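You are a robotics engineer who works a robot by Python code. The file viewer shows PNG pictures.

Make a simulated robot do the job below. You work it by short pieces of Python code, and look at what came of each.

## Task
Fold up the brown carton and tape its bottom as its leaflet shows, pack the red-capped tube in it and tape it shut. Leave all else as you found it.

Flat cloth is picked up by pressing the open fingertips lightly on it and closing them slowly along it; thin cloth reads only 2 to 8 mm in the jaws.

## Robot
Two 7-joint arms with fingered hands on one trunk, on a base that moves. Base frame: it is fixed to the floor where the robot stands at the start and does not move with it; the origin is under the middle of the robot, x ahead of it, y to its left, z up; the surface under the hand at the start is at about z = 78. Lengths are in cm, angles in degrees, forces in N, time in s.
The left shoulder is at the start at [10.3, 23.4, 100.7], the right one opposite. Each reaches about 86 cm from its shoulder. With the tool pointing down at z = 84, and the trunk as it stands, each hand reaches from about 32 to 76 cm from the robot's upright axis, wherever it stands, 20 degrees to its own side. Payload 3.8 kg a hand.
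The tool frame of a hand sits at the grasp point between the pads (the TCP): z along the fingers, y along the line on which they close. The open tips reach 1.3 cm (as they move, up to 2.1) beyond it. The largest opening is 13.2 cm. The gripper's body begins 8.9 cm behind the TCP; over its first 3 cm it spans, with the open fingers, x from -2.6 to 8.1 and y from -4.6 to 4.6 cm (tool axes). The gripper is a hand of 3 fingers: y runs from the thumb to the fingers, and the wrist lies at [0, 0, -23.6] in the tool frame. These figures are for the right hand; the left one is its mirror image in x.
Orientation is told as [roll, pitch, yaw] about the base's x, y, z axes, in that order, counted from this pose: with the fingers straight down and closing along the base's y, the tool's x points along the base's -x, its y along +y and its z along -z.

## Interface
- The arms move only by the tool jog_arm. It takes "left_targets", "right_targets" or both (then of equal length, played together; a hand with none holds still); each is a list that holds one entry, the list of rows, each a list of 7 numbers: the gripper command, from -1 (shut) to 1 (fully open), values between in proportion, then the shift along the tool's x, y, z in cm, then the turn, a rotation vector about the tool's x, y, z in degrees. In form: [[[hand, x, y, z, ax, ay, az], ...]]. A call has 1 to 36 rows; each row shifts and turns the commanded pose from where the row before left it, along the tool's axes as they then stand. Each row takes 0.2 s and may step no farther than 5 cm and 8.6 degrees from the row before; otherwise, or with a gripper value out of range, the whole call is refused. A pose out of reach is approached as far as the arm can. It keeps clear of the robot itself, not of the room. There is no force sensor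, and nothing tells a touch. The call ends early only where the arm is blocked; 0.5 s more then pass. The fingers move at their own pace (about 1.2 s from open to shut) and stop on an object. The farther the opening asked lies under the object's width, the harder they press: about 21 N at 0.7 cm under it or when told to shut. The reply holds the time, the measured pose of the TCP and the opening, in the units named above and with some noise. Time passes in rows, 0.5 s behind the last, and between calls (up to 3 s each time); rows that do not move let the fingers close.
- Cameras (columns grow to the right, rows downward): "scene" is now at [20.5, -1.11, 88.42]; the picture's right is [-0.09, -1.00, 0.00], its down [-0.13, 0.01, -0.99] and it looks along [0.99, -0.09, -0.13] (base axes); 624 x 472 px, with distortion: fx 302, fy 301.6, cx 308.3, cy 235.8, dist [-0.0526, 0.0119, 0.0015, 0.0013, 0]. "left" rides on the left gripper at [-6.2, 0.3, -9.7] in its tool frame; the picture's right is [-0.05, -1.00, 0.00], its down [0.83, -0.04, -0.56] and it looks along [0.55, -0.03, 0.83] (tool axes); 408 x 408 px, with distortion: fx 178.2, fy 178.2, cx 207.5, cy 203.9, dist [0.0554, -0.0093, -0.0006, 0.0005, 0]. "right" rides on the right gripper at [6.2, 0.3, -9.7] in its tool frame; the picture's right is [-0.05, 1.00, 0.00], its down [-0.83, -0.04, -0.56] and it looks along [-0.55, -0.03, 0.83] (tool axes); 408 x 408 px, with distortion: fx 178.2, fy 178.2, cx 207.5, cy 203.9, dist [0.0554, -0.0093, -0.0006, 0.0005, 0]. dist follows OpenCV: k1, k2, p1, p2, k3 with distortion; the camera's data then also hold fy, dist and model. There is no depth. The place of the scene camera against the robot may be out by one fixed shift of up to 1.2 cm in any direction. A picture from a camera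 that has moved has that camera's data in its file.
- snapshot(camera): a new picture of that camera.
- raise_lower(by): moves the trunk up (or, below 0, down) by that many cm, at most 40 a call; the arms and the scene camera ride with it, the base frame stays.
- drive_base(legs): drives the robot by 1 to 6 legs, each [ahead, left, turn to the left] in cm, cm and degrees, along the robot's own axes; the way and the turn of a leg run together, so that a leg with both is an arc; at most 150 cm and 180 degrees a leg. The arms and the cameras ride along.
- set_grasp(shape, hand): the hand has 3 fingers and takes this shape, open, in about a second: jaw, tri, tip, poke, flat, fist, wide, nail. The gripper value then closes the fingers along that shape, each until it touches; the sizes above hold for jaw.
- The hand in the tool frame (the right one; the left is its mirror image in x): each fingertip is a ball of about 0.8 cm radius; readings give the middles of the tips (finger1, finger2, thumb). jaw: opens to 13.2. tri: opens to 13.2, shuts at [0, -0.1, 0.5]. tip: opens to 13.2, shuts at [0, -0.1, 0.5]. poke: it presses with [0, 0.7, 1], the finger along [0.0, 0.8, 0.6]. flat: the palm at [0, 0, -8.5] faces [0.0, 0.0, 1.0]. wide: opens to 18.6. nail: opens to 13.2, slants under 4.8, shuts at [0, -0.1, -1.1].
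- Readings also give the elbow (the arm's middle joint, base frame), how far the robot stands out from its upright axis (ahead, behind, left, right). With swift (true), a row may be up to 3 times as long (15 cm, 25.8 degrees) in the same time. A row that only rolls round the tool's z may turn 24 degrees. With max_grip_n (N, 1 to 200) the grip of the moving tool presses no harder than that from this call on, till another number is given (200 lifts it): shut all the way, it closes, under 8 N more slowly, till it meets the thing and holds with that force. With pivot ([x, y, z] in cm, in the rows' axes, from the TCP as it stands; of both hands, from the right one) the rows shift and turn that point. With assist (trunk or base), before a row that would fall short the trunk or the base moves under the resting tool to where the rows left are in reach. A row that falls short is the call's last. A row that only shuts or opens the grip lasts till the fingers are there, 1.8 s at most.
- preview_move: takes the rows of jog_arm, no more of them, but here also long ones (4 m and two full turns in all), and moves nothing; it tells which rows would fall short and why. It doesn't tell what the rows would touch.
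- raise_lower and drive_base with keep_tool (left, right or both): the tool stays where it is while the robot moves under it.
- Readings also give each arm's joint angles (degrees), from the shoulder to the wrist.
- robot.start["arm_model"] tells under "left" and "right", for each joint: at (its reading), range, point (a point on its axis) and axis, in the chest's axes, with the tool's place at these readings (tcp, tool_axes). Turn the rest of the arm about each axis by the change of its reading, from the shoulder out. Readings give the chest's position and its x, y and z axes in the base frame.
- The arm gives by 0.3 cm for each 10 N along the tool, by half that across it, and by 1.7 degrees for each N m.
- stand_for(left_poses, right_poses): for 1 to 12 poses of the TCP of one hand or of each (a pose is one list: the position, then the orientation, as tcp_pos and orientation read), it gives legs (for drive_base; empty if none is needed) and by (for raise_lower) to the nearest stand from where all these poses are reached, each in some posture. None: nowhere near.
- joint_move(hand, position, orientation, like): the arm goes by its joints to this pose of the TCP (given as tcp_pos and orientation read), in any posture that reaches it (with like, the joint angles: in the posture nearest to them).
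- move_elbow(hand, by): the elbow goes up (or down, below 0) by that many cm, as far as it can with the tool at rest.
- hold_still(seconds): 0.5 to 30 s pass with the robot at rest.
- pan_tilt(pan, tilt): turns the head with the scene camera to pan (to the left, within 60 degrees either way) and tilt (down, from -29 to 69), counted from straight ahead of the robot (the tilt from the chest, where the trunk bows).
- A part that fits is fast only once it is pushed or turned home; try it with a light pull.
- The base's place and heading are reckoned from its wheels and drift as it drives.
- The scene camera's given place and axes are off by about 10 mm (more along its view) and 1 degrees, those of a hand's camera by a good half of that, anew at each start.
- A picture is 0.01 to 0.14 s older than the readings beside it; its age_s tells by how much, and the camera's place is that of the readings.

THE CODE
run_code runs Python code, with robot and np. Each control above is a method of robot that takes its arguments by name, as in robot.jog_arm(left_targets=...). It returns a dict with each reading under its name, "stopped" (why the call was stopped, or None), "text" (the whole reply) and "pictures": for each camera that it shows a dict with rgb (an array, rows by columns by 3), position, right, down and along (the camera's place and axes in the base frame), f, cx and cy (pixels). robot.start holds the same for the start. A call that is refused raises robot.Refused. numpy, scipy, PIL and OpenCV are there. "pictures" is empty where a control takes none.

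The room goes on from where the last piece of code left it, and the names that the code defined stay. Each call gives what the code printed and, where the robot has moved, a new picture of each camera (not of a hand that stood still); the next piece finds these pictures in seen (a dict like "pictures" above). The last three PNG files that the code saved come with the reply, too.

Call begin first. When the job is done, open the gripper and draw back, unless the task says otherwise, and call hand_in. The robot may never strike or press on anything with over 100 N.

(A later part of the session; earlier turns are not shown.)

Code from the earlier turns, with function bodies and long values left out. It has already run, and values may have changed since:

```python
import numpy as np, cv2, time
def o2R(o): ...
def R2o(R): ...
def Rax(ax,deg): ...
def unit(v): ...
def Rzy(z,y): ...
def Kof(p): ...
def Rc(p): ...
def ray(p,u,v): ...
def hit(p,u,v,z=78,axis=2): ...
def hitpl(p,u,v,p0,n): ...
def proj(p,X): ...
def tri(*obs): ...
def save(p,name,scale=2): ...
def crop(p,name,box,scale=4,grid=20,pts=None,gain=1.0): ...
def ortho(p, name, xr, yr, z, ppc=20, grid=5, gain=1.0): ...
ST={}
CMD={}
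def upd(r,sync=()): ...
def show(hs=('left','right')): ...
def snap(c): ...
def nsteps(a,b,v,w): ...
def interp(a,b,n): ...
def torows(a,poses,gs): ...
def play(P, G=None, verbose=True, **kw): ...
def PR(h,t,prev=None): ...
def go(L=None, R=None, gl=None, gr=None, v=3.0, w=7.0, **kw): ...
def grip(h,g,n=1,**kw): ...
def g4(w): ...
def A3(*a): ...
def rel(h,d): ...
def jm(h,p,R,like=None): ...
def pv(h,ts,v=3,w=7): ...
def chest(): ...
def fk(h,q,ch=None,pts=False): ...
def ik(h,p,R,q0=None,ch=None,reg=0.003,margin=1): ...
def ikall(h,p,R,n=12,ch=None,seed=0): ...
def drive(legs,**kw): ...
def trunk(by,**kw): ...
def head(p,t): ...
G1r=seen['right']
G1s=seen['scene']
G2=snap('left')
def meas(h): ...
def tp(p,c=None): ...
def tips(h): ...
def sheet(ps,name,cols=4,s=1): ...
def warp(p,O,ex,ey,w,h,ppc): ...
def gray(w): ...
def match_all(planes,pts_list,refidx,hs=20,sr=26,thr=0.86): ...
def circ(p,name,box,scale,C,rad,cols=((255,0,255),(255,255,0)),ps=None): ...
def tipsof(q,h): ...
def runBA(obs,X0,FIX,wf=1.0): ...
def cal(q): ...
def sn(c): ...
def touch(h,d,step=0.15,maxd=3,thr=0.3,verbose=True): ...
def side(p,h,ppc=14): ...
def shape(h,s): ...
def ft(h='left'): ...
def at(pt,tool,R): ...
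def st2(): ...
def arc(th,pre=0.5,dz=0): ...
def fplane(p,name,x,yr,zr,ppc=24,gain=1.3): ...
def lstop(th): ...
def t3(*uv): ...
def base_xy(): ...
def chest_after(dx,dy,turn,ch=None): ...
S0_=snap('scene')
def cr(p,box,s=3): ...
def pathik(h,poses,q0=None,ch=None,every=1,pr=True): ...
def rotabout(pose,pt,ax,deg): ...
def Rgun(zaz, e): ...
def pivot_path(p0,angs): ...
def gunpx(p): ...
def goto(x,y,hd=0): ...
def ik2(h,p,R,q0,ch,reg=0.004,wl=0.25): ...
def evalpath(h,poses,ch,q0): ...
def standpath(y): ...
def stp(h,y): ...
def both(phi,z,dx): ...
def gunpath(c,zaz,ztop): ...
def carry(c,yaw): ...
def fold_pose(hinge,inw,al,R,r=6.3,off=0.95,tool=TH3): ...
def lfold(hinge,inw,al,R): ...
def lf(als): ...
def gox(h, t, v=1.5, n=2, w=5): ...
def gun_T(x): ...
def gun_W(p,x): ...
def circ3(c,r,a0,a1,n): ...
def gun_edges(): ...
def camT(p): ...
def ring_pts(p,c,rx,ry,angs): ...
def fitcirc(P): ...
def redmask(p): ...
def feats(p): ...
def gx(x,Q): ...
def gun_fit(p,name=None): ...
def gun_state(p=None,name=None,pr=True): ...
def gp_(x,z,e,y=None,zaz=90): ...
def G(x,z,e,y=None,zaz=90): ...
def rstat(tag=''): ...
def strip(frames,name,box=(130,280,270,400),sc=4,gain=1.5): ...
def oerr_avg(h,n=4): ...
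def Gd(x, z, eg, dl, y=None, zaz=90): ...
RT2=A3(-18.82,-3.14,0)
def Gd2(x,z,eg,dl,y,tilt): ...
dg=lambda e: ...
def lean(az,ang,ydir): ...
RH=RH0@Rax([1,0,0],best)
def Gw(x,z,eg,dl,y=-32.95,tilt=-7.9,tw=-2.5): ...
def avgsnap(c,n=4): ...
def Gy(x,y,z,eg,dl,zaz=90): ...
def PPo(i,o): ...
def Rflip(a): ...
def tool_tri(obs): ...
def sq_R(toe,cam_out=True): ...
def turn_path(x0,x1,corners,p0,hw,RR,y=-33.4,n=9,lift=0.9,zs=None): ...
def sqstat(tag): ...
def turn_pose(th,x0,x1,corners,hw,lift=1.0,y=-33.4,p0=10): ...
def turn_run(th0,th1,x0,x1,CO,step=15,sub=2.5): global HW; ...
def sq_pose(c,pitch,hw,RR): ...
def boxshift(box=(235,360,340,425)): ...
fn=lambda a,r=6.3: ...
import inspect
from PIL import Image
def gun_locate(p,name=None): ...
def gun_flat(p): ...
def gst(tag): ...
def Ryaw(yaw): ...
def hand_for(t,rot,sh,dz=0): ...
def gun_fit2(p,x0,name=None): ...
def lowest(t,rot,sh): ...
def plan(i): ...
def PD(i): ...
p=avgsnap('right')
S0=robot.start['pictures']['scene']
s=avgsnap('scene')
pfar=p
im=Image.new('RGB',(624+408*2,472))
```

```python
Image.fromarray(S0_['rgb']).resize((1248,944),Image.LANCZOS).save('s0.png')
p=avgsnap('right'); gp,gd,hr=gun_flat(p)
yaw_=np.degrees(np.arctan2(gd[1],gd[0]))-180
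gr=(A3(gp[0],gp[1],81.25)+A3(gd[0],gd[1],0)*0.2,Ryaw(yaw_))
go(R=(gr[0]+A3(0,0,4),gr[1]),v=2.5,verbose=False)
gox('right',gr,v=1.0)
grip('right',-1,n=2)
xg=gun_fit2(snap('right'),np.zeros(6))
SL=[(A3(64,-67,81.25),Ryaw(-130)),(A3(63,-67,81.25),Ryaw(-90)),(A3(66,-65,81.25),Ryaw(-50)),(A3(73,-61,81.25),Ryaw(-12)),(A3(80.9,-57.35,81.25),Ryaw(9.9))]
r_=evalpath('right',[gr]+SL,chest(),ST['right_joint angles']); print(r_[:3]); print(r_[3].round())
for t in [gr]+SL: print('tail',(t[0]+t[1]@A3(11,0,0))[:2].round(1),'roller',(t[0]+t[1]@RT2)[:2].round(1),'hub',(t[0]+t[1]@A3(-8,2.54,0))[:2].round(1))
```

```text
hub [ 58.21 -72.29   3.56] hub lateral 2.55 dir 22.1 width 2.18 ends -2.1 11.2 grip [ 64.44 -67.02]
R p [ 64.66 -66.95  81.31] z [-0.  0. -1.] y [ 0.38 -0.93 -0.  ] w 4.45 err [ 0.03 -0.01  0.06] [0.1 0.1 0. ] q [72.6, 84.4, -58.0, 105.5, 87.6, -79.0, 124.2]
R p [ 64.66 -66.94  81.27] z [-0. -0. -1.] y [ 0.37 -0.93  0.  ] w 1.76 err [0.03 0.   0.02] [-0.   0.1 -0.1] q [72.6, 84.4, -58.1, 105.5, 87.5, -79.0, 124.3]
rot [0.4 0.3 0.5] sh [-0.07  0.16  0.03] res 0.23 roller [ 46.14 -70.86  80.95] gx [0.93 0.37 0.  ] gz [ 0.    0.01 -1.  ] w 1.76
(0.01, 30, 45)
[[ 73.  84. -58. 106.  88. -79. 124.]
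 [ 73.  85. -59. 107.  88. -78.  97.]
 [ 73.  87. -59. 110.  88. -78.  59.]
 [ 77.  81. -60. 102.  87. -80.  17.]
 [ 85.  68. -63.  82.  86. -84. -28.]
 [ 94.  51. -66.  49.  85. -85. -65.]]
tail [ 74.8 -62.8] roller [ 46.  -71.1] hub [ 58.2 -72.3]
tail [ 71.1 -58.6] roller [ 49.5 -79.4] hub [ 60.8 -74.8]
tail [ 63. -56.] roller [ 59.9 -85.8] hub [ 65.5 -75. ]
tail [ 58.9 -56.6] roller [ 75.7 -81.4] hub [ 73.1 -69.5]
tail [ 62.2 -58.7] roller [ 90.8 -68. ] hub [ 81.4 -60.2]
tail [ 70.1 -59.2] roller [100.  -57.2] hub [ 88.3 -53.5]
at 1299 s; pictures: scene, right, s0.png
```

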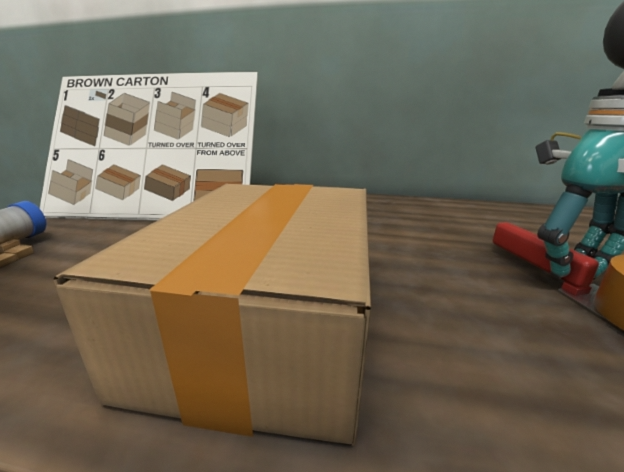

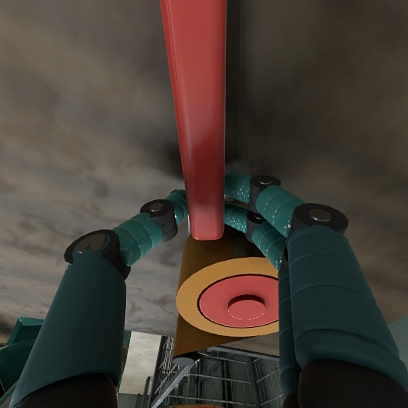

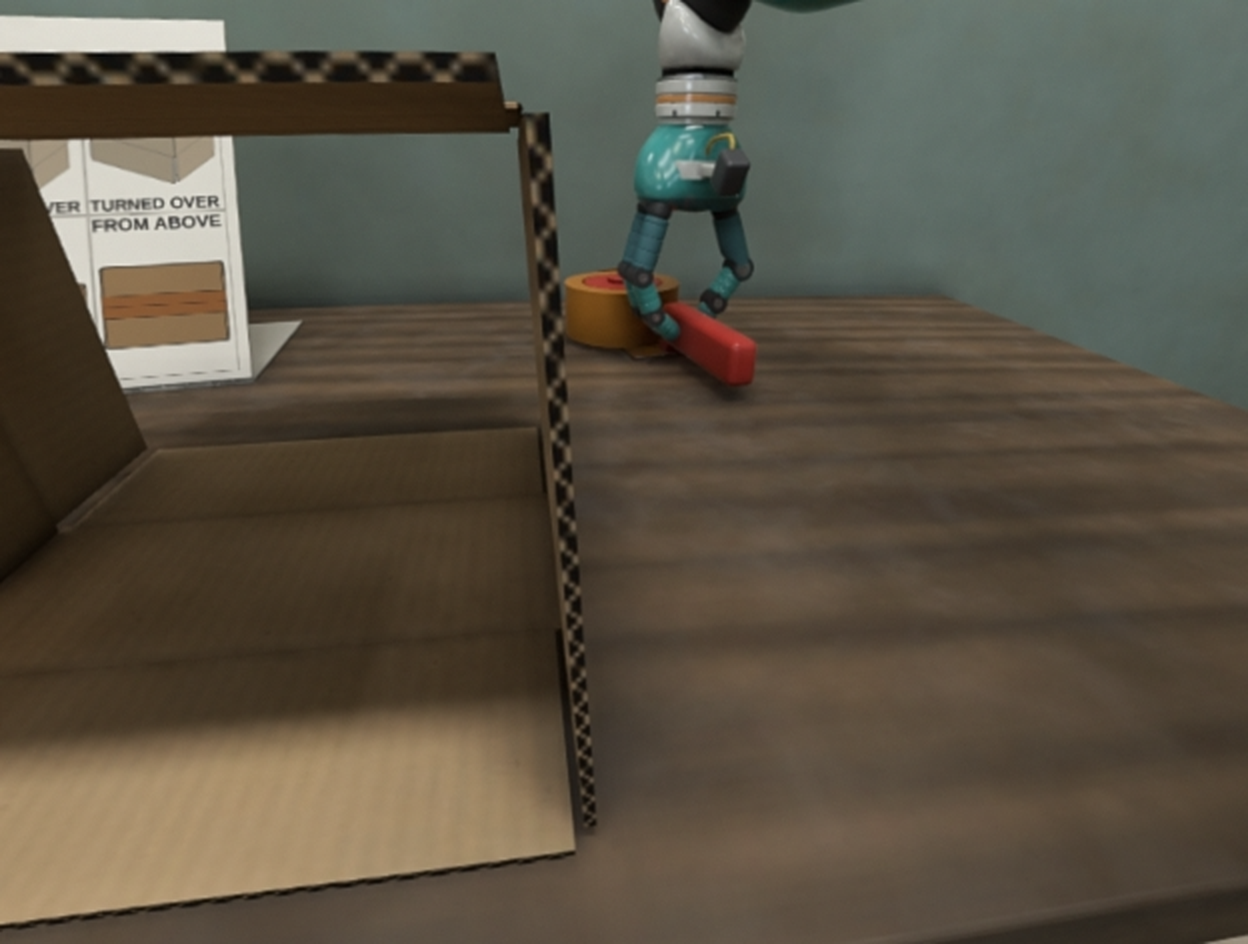

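```python
print('corner then',hit(S0_,126.8,190,z=78.1),'bench far right then',hit(S0_,474,148,z=78.05))
head(-25,28)
for t in SL:
    ok=go(R=t,v=1.5,w=4.5,verbose=False); xg=gun_fit2(snap('right'),xg); print('   ',ok,(meas('right')[0]-CMD['right'][0]).round(2),np.round(ST['right_joint angles']))
    if not ok: break
s=avgsnap('scene'); crop(s,'s.png',(0,0,624,472),scale=2,grid=0,gain=1.2)
```

```text
corner then [ 79.98 -21.83  78.1 ] bench far right then [104.   -98.72  78.05]
rot [0.2 0.2 1.5] sh [-0.04  0.16  0.01] res 0.19 roller [ 49.23 -78.83  80.8 ] gx [0.66 0.75 0.  ] gz [ 0.  0. -1.] w 1.73
    True [-0.05  0.03 -0.13] [ 72.  85. -58. 107.  87. -79.  98.]
rot [0.6 0.3 1.9] sh [-0.04  0.13  0.01] res 0.21 roller [ 59.11 -85.44  80.78] gx [0.04 1.   0.  ] gz [-0.01  0.   -1.  ] w 1.77
    True [-0.01  0.06 -0.17] [ 72.  86. -59. 110.  87. -78.  59.]
rot [0.3 0.4 2.3] sh [-0.05  0.16 -0.02] res 0.19 roller [ 74.72 -81.67  80.84] gx [-0.61  0.79  0.01] gz [-0.01  0.   -1.  ] w 1.77
    True [-0.12  0.03 -0.03] [ 75.  80. -58. 102.  86. -81.  17.]
rot [-0.   0.5  2. ] sh [-0.    0.17 -0.03] res 0.20 roller [ 90.3  -68.46  80.78] gx [-0.97  0.24  0.01] gz [-0.01  0.   -1.  ] w 1.78
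    True [ 0.03  0.1  -0.09] [ 83.  67. -61.  81.  85. -85. -28.]
rot [0.2 0.4 2.1] sh [-0.04  0.16 -0.02] res 0.14 roller [ 99.69 -57.74  80.94] gx [-0.99 -0.13  0.01] gz [-0.01 -0.   -1.  ] w 1.78
    True [-0.1  0.2  0.1] [ 92.  50. -63.  48.  83. -86. -66.]
at 1310 s; pictures: scene, right, s.png
```

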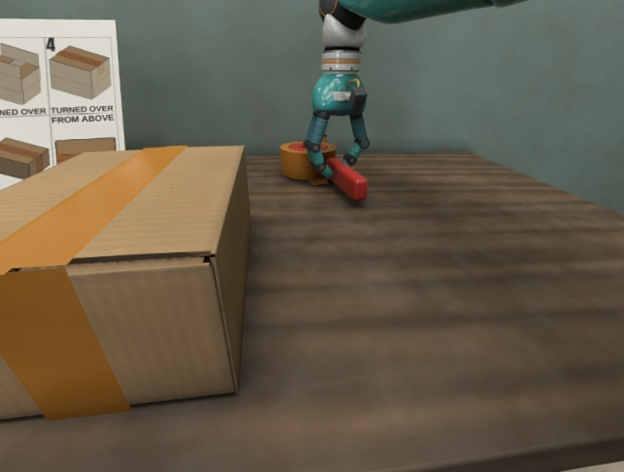

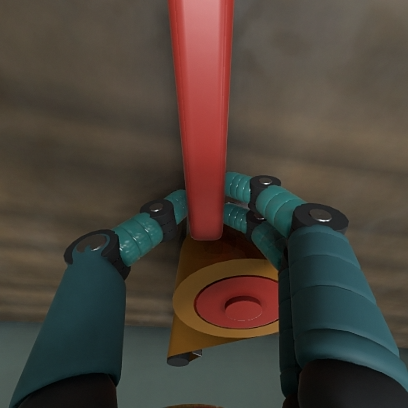

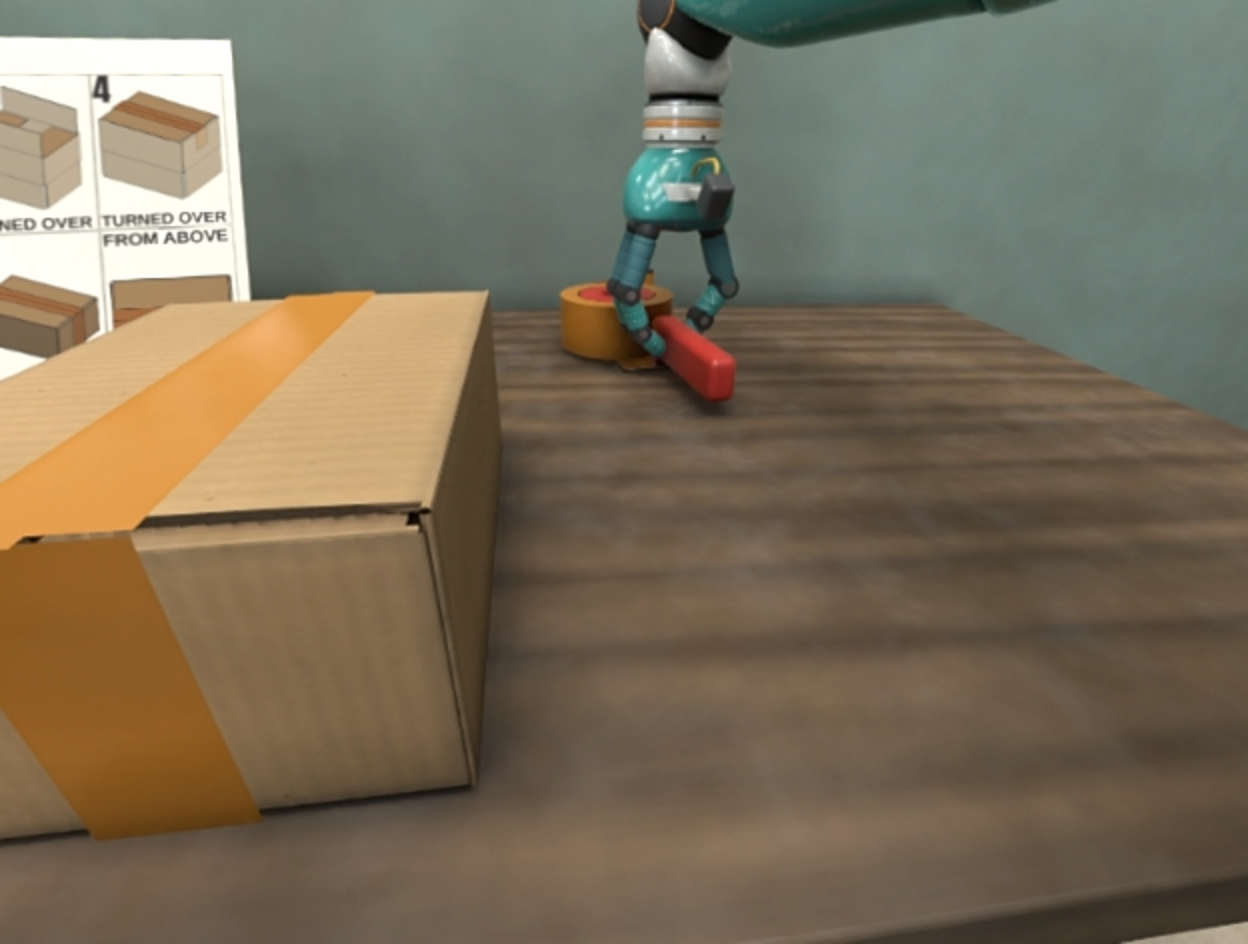

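```python
go(R=(A3(81.3,-57.5,81.25),Ryaw(12.3)),v=0.6,w=2,verbose=False); xg=gun_fit2(snap('right'),xg)
grip('right',g4(5.0))
go(R=(A3(81.0,-57.5,86),Ryaw(12)),v=1.2,verbose=False)
go(R=(A3(80,-57.7,93),Ryaw(10)),v=2)
p=avgsnap('right'); gp,gd,hr=gun_flat(p); print('home hub (88.8,-52.5), grip (81.1,-57.3), dir',9.9-180)
print('leaflet top corner then/now', hit(S0_,112,10,z=89.5,axis=0), hit(s,116,20,z=89.5,axis=0))
```

```text
rot [0.1 0.3 2. ] sh [-0.05  0.17  0.01] res 0.17 roller [100.07 -57.27  80.9 ] gx [-0.98 -0.17  0.01] gz [-0.01  0.   -1.  ] w 1.78
R p [ 81.16 -57.45  81.31] z [-0.  0. -1.] y [-0.21  0.98  0.01] w 4.94 err [-0.14  0.05  0.06] [ 0.3  0.2 -0.1] q [92.5, 49.1, -62.9, 45.7, 82.6, -86.1, -69.6]
R p [ 80.03 -57.73  92.79] z [ 0.  0. -1.] y [-0.18  0.98  0.  ] w 4.97 err [ 0.03 -0.03 -0.21] [0.  0.  0.2] q [100.7, 56.3, -61.2, 54.8, 85.5, -97.6, -62.8]
hub [ 88.51 -53.55   3.54] hub lateral 2.61 dir -170.3 width 2.21 ends -2.12 11.2 grip [ 81.31 -57.43]
home hub (88.8,-52.5), grip (81.1,-57.3), dir -170.1
leaflet top corner then/now [ 89.5  -22.28 103.74] [ 89.5  -23.18 103.76]
at 1315 s; pictures: scene, right
```

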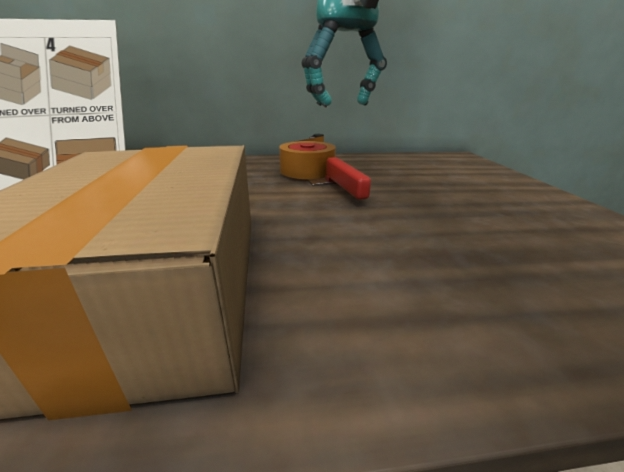

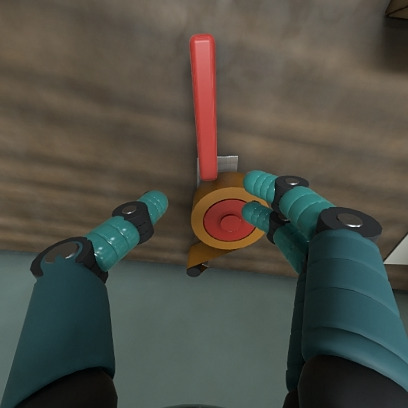

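```python
go(R=[(A3(68,-60,102),Ryaw(0)),(A3(55,-58,104),Ryaw(-15))],L=[(A3(44,-14,106),RH),(A3(43,-13,107),RH)],verbose=False)
grip('right',1); grip('left',1)
trunk(5)
drive([[-18,0,0]]); b,hd=base_xy()
drive([[0,0,float(-hd)]]); b,hd=base_xy()
drive([[float(-10-b[0]),float(-22-b[1]),0]]); print(base_xy())
head(-8,28); show()
s=avgsnap('scene',6); crop(s,'s.png',(0,0,624,472),scale=2,grid=0,gain=1.15)
```

```text
R p [ 54.96 -57.88 104.03] z [ 0. -0. -1.] y [ 0.26  0.97 -0.  ] w 13.13 err [-0.04  0.12  0.03] [-0.1 -0.2 -0.2] q [102.9, 82.7, -50.6, 119.2, 110.9, -105.0, 7.2]
L p [ 43.06 -12.94 107.06] z [ 0.17 -0.64 -0.75] y [-0.88 -0.44  0.17] w 13.08 err [0.06 0.06 0.06] [-0.1 -0.1 -0.2] q [81.4, 97.7, -40.2, 110.3, -40.5, 75.8, 50.4]
None [] [-46.1, 2.1] [4.33, -47.0, 116.44]
None [] [-14.2, -50.31, 10.8] [50.3, 28.0, 59.6, 55.0]
None [] [-13.58, -50.31, -6.0] [50.8, 28.0, 59.6, 55.1]
None [] [-12.41, -20.84, -5.8] [50.7, 28.0, 59.7, 55.0]
(array([-10.13, -22.04,   0.  ]), 0.2999999999999998)
L p [ 31.81   0.26 112.07] z [-0.02 -0.67 -0.75] y [-0.97 -0.17  0.17] w 13.1 err [ 0.   -0.04  0.01] [0. 0. 0.] q [68.6, 85.5, -32.0, 104.2, -48.3, 82.0, 54.3]
R p [ 30.5  -46.25 108.95] z [ 0.  0. -1.] y [0.53 0.85 0.  ] w 13.14 err [ 0.   -0.04 -0.02] [0. 0. 0.] q [84.9, 71.8, -39.0, 113.1, 104.1, -112.6, 5.9]
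at 1329 s; pictures: scene, right, left, s.png
```

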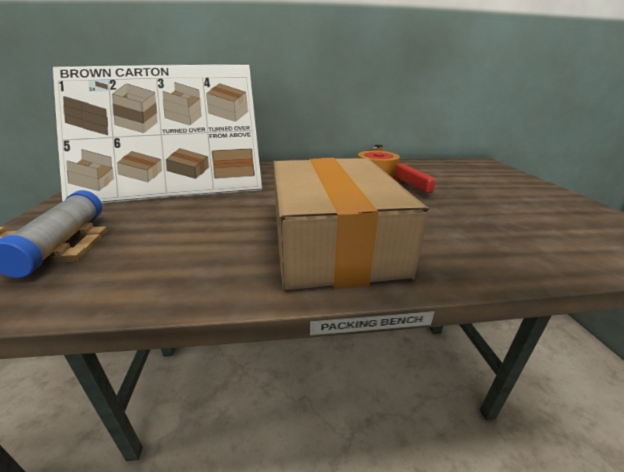

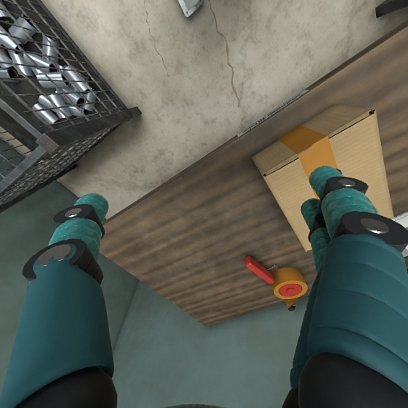

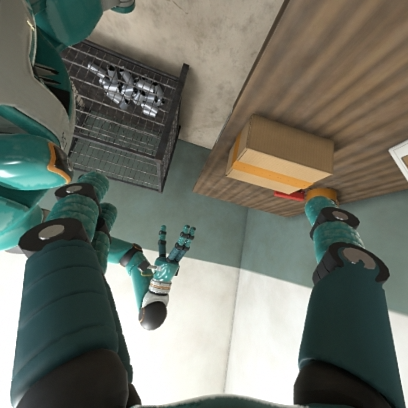

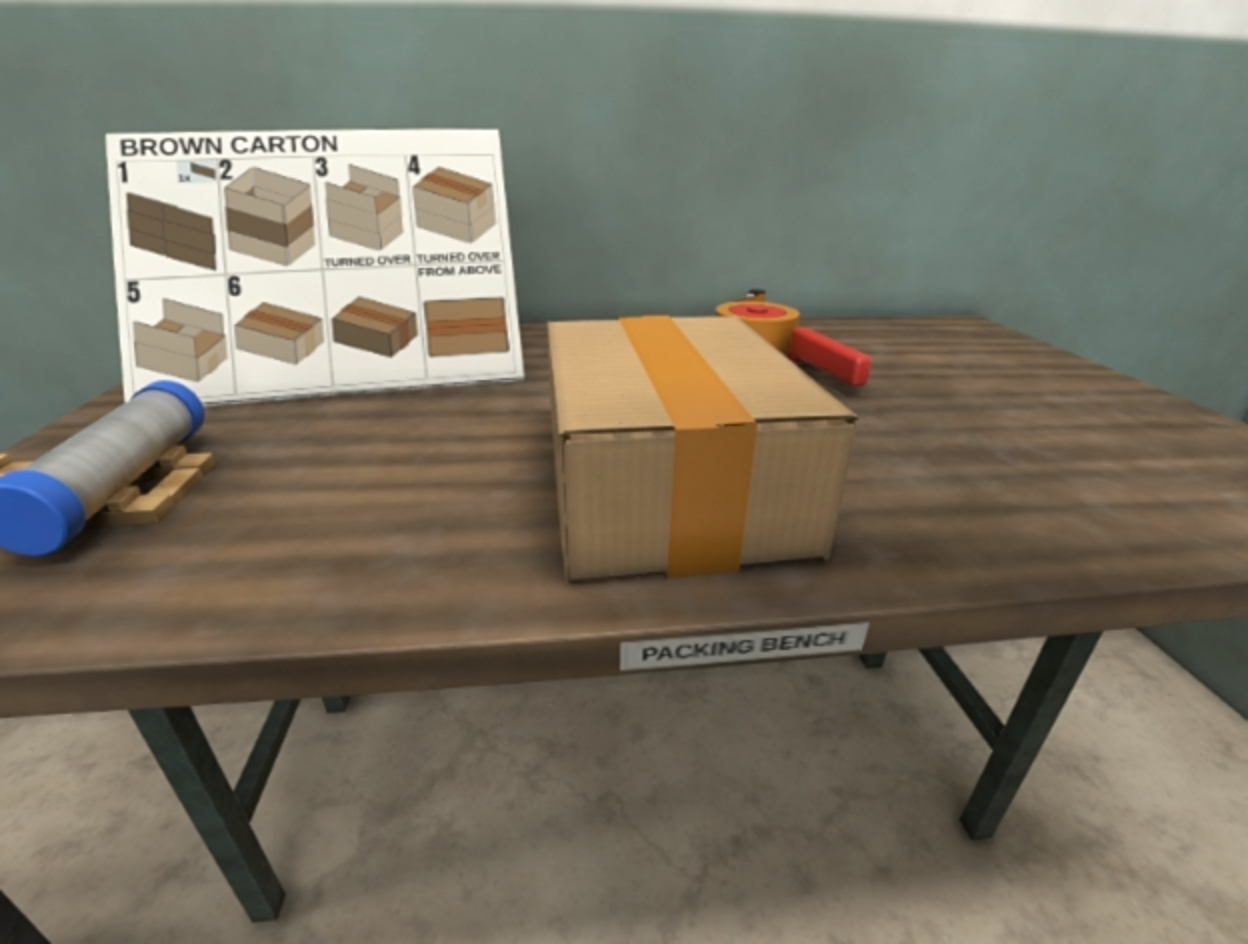

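```python
ref=s
upd(robot.hold_still(seconds=20))
s=avgsnap('scene',6)
d=np.abs(s['rgb'][150:295,270:435].astype(float)-ref['rgb'][150:295,270:435]); print('change on carton: mean %.2f max %.0f'%(d.mean(),d.max()),boxshift((270,150,435,295)))
print('blue far cap',hit(s,88,205,z=82.3),'rack corner',hit(s,79,262,z=78.05),'leaflet corner',hit(s,262,190,z=78.1))
print('start picture, rack corner',hit(globals()['S1'],0,0) if 0 else '')
head(25,28); s2=avgsnap('scene')
crop(s,'s.png',(250,130,460,310),scale=5,grid=0,gain=1.2); crop(s2,'t.png',(0,0,624,472),scale=1.6,grid=0,gain=1.15)
head(-8,28)
```

```text
change on carton: mean 0.54 max 16 ((0, 0), 1.0)
blue far cap [64.43  8.12 82.3 ] rack corner [52.36  4.98 78.05] leaflet corner [ 79.7  -22.03  78.1 ]
start picture, rack corner
at 1352 s; pictures: scene, s.png, t.png
```

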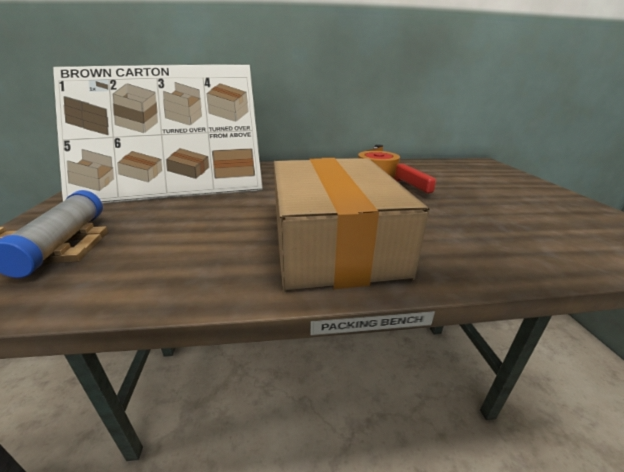

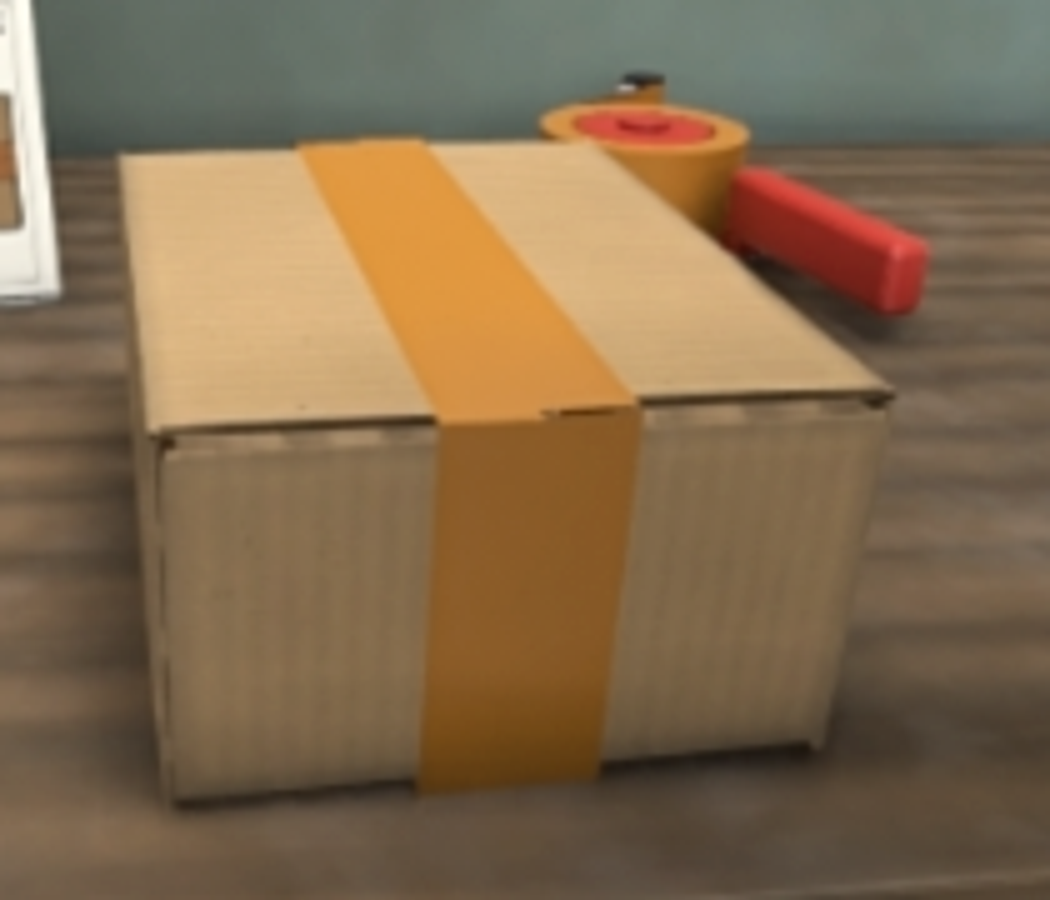

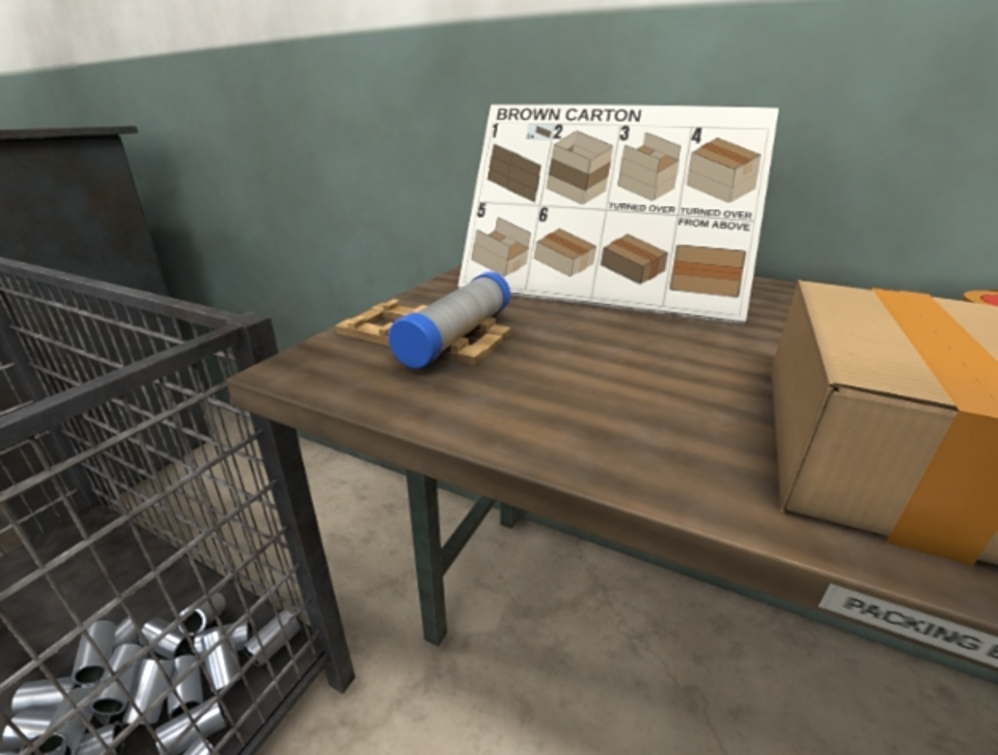

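Request:
hand_in()

```text
Handed in.
```

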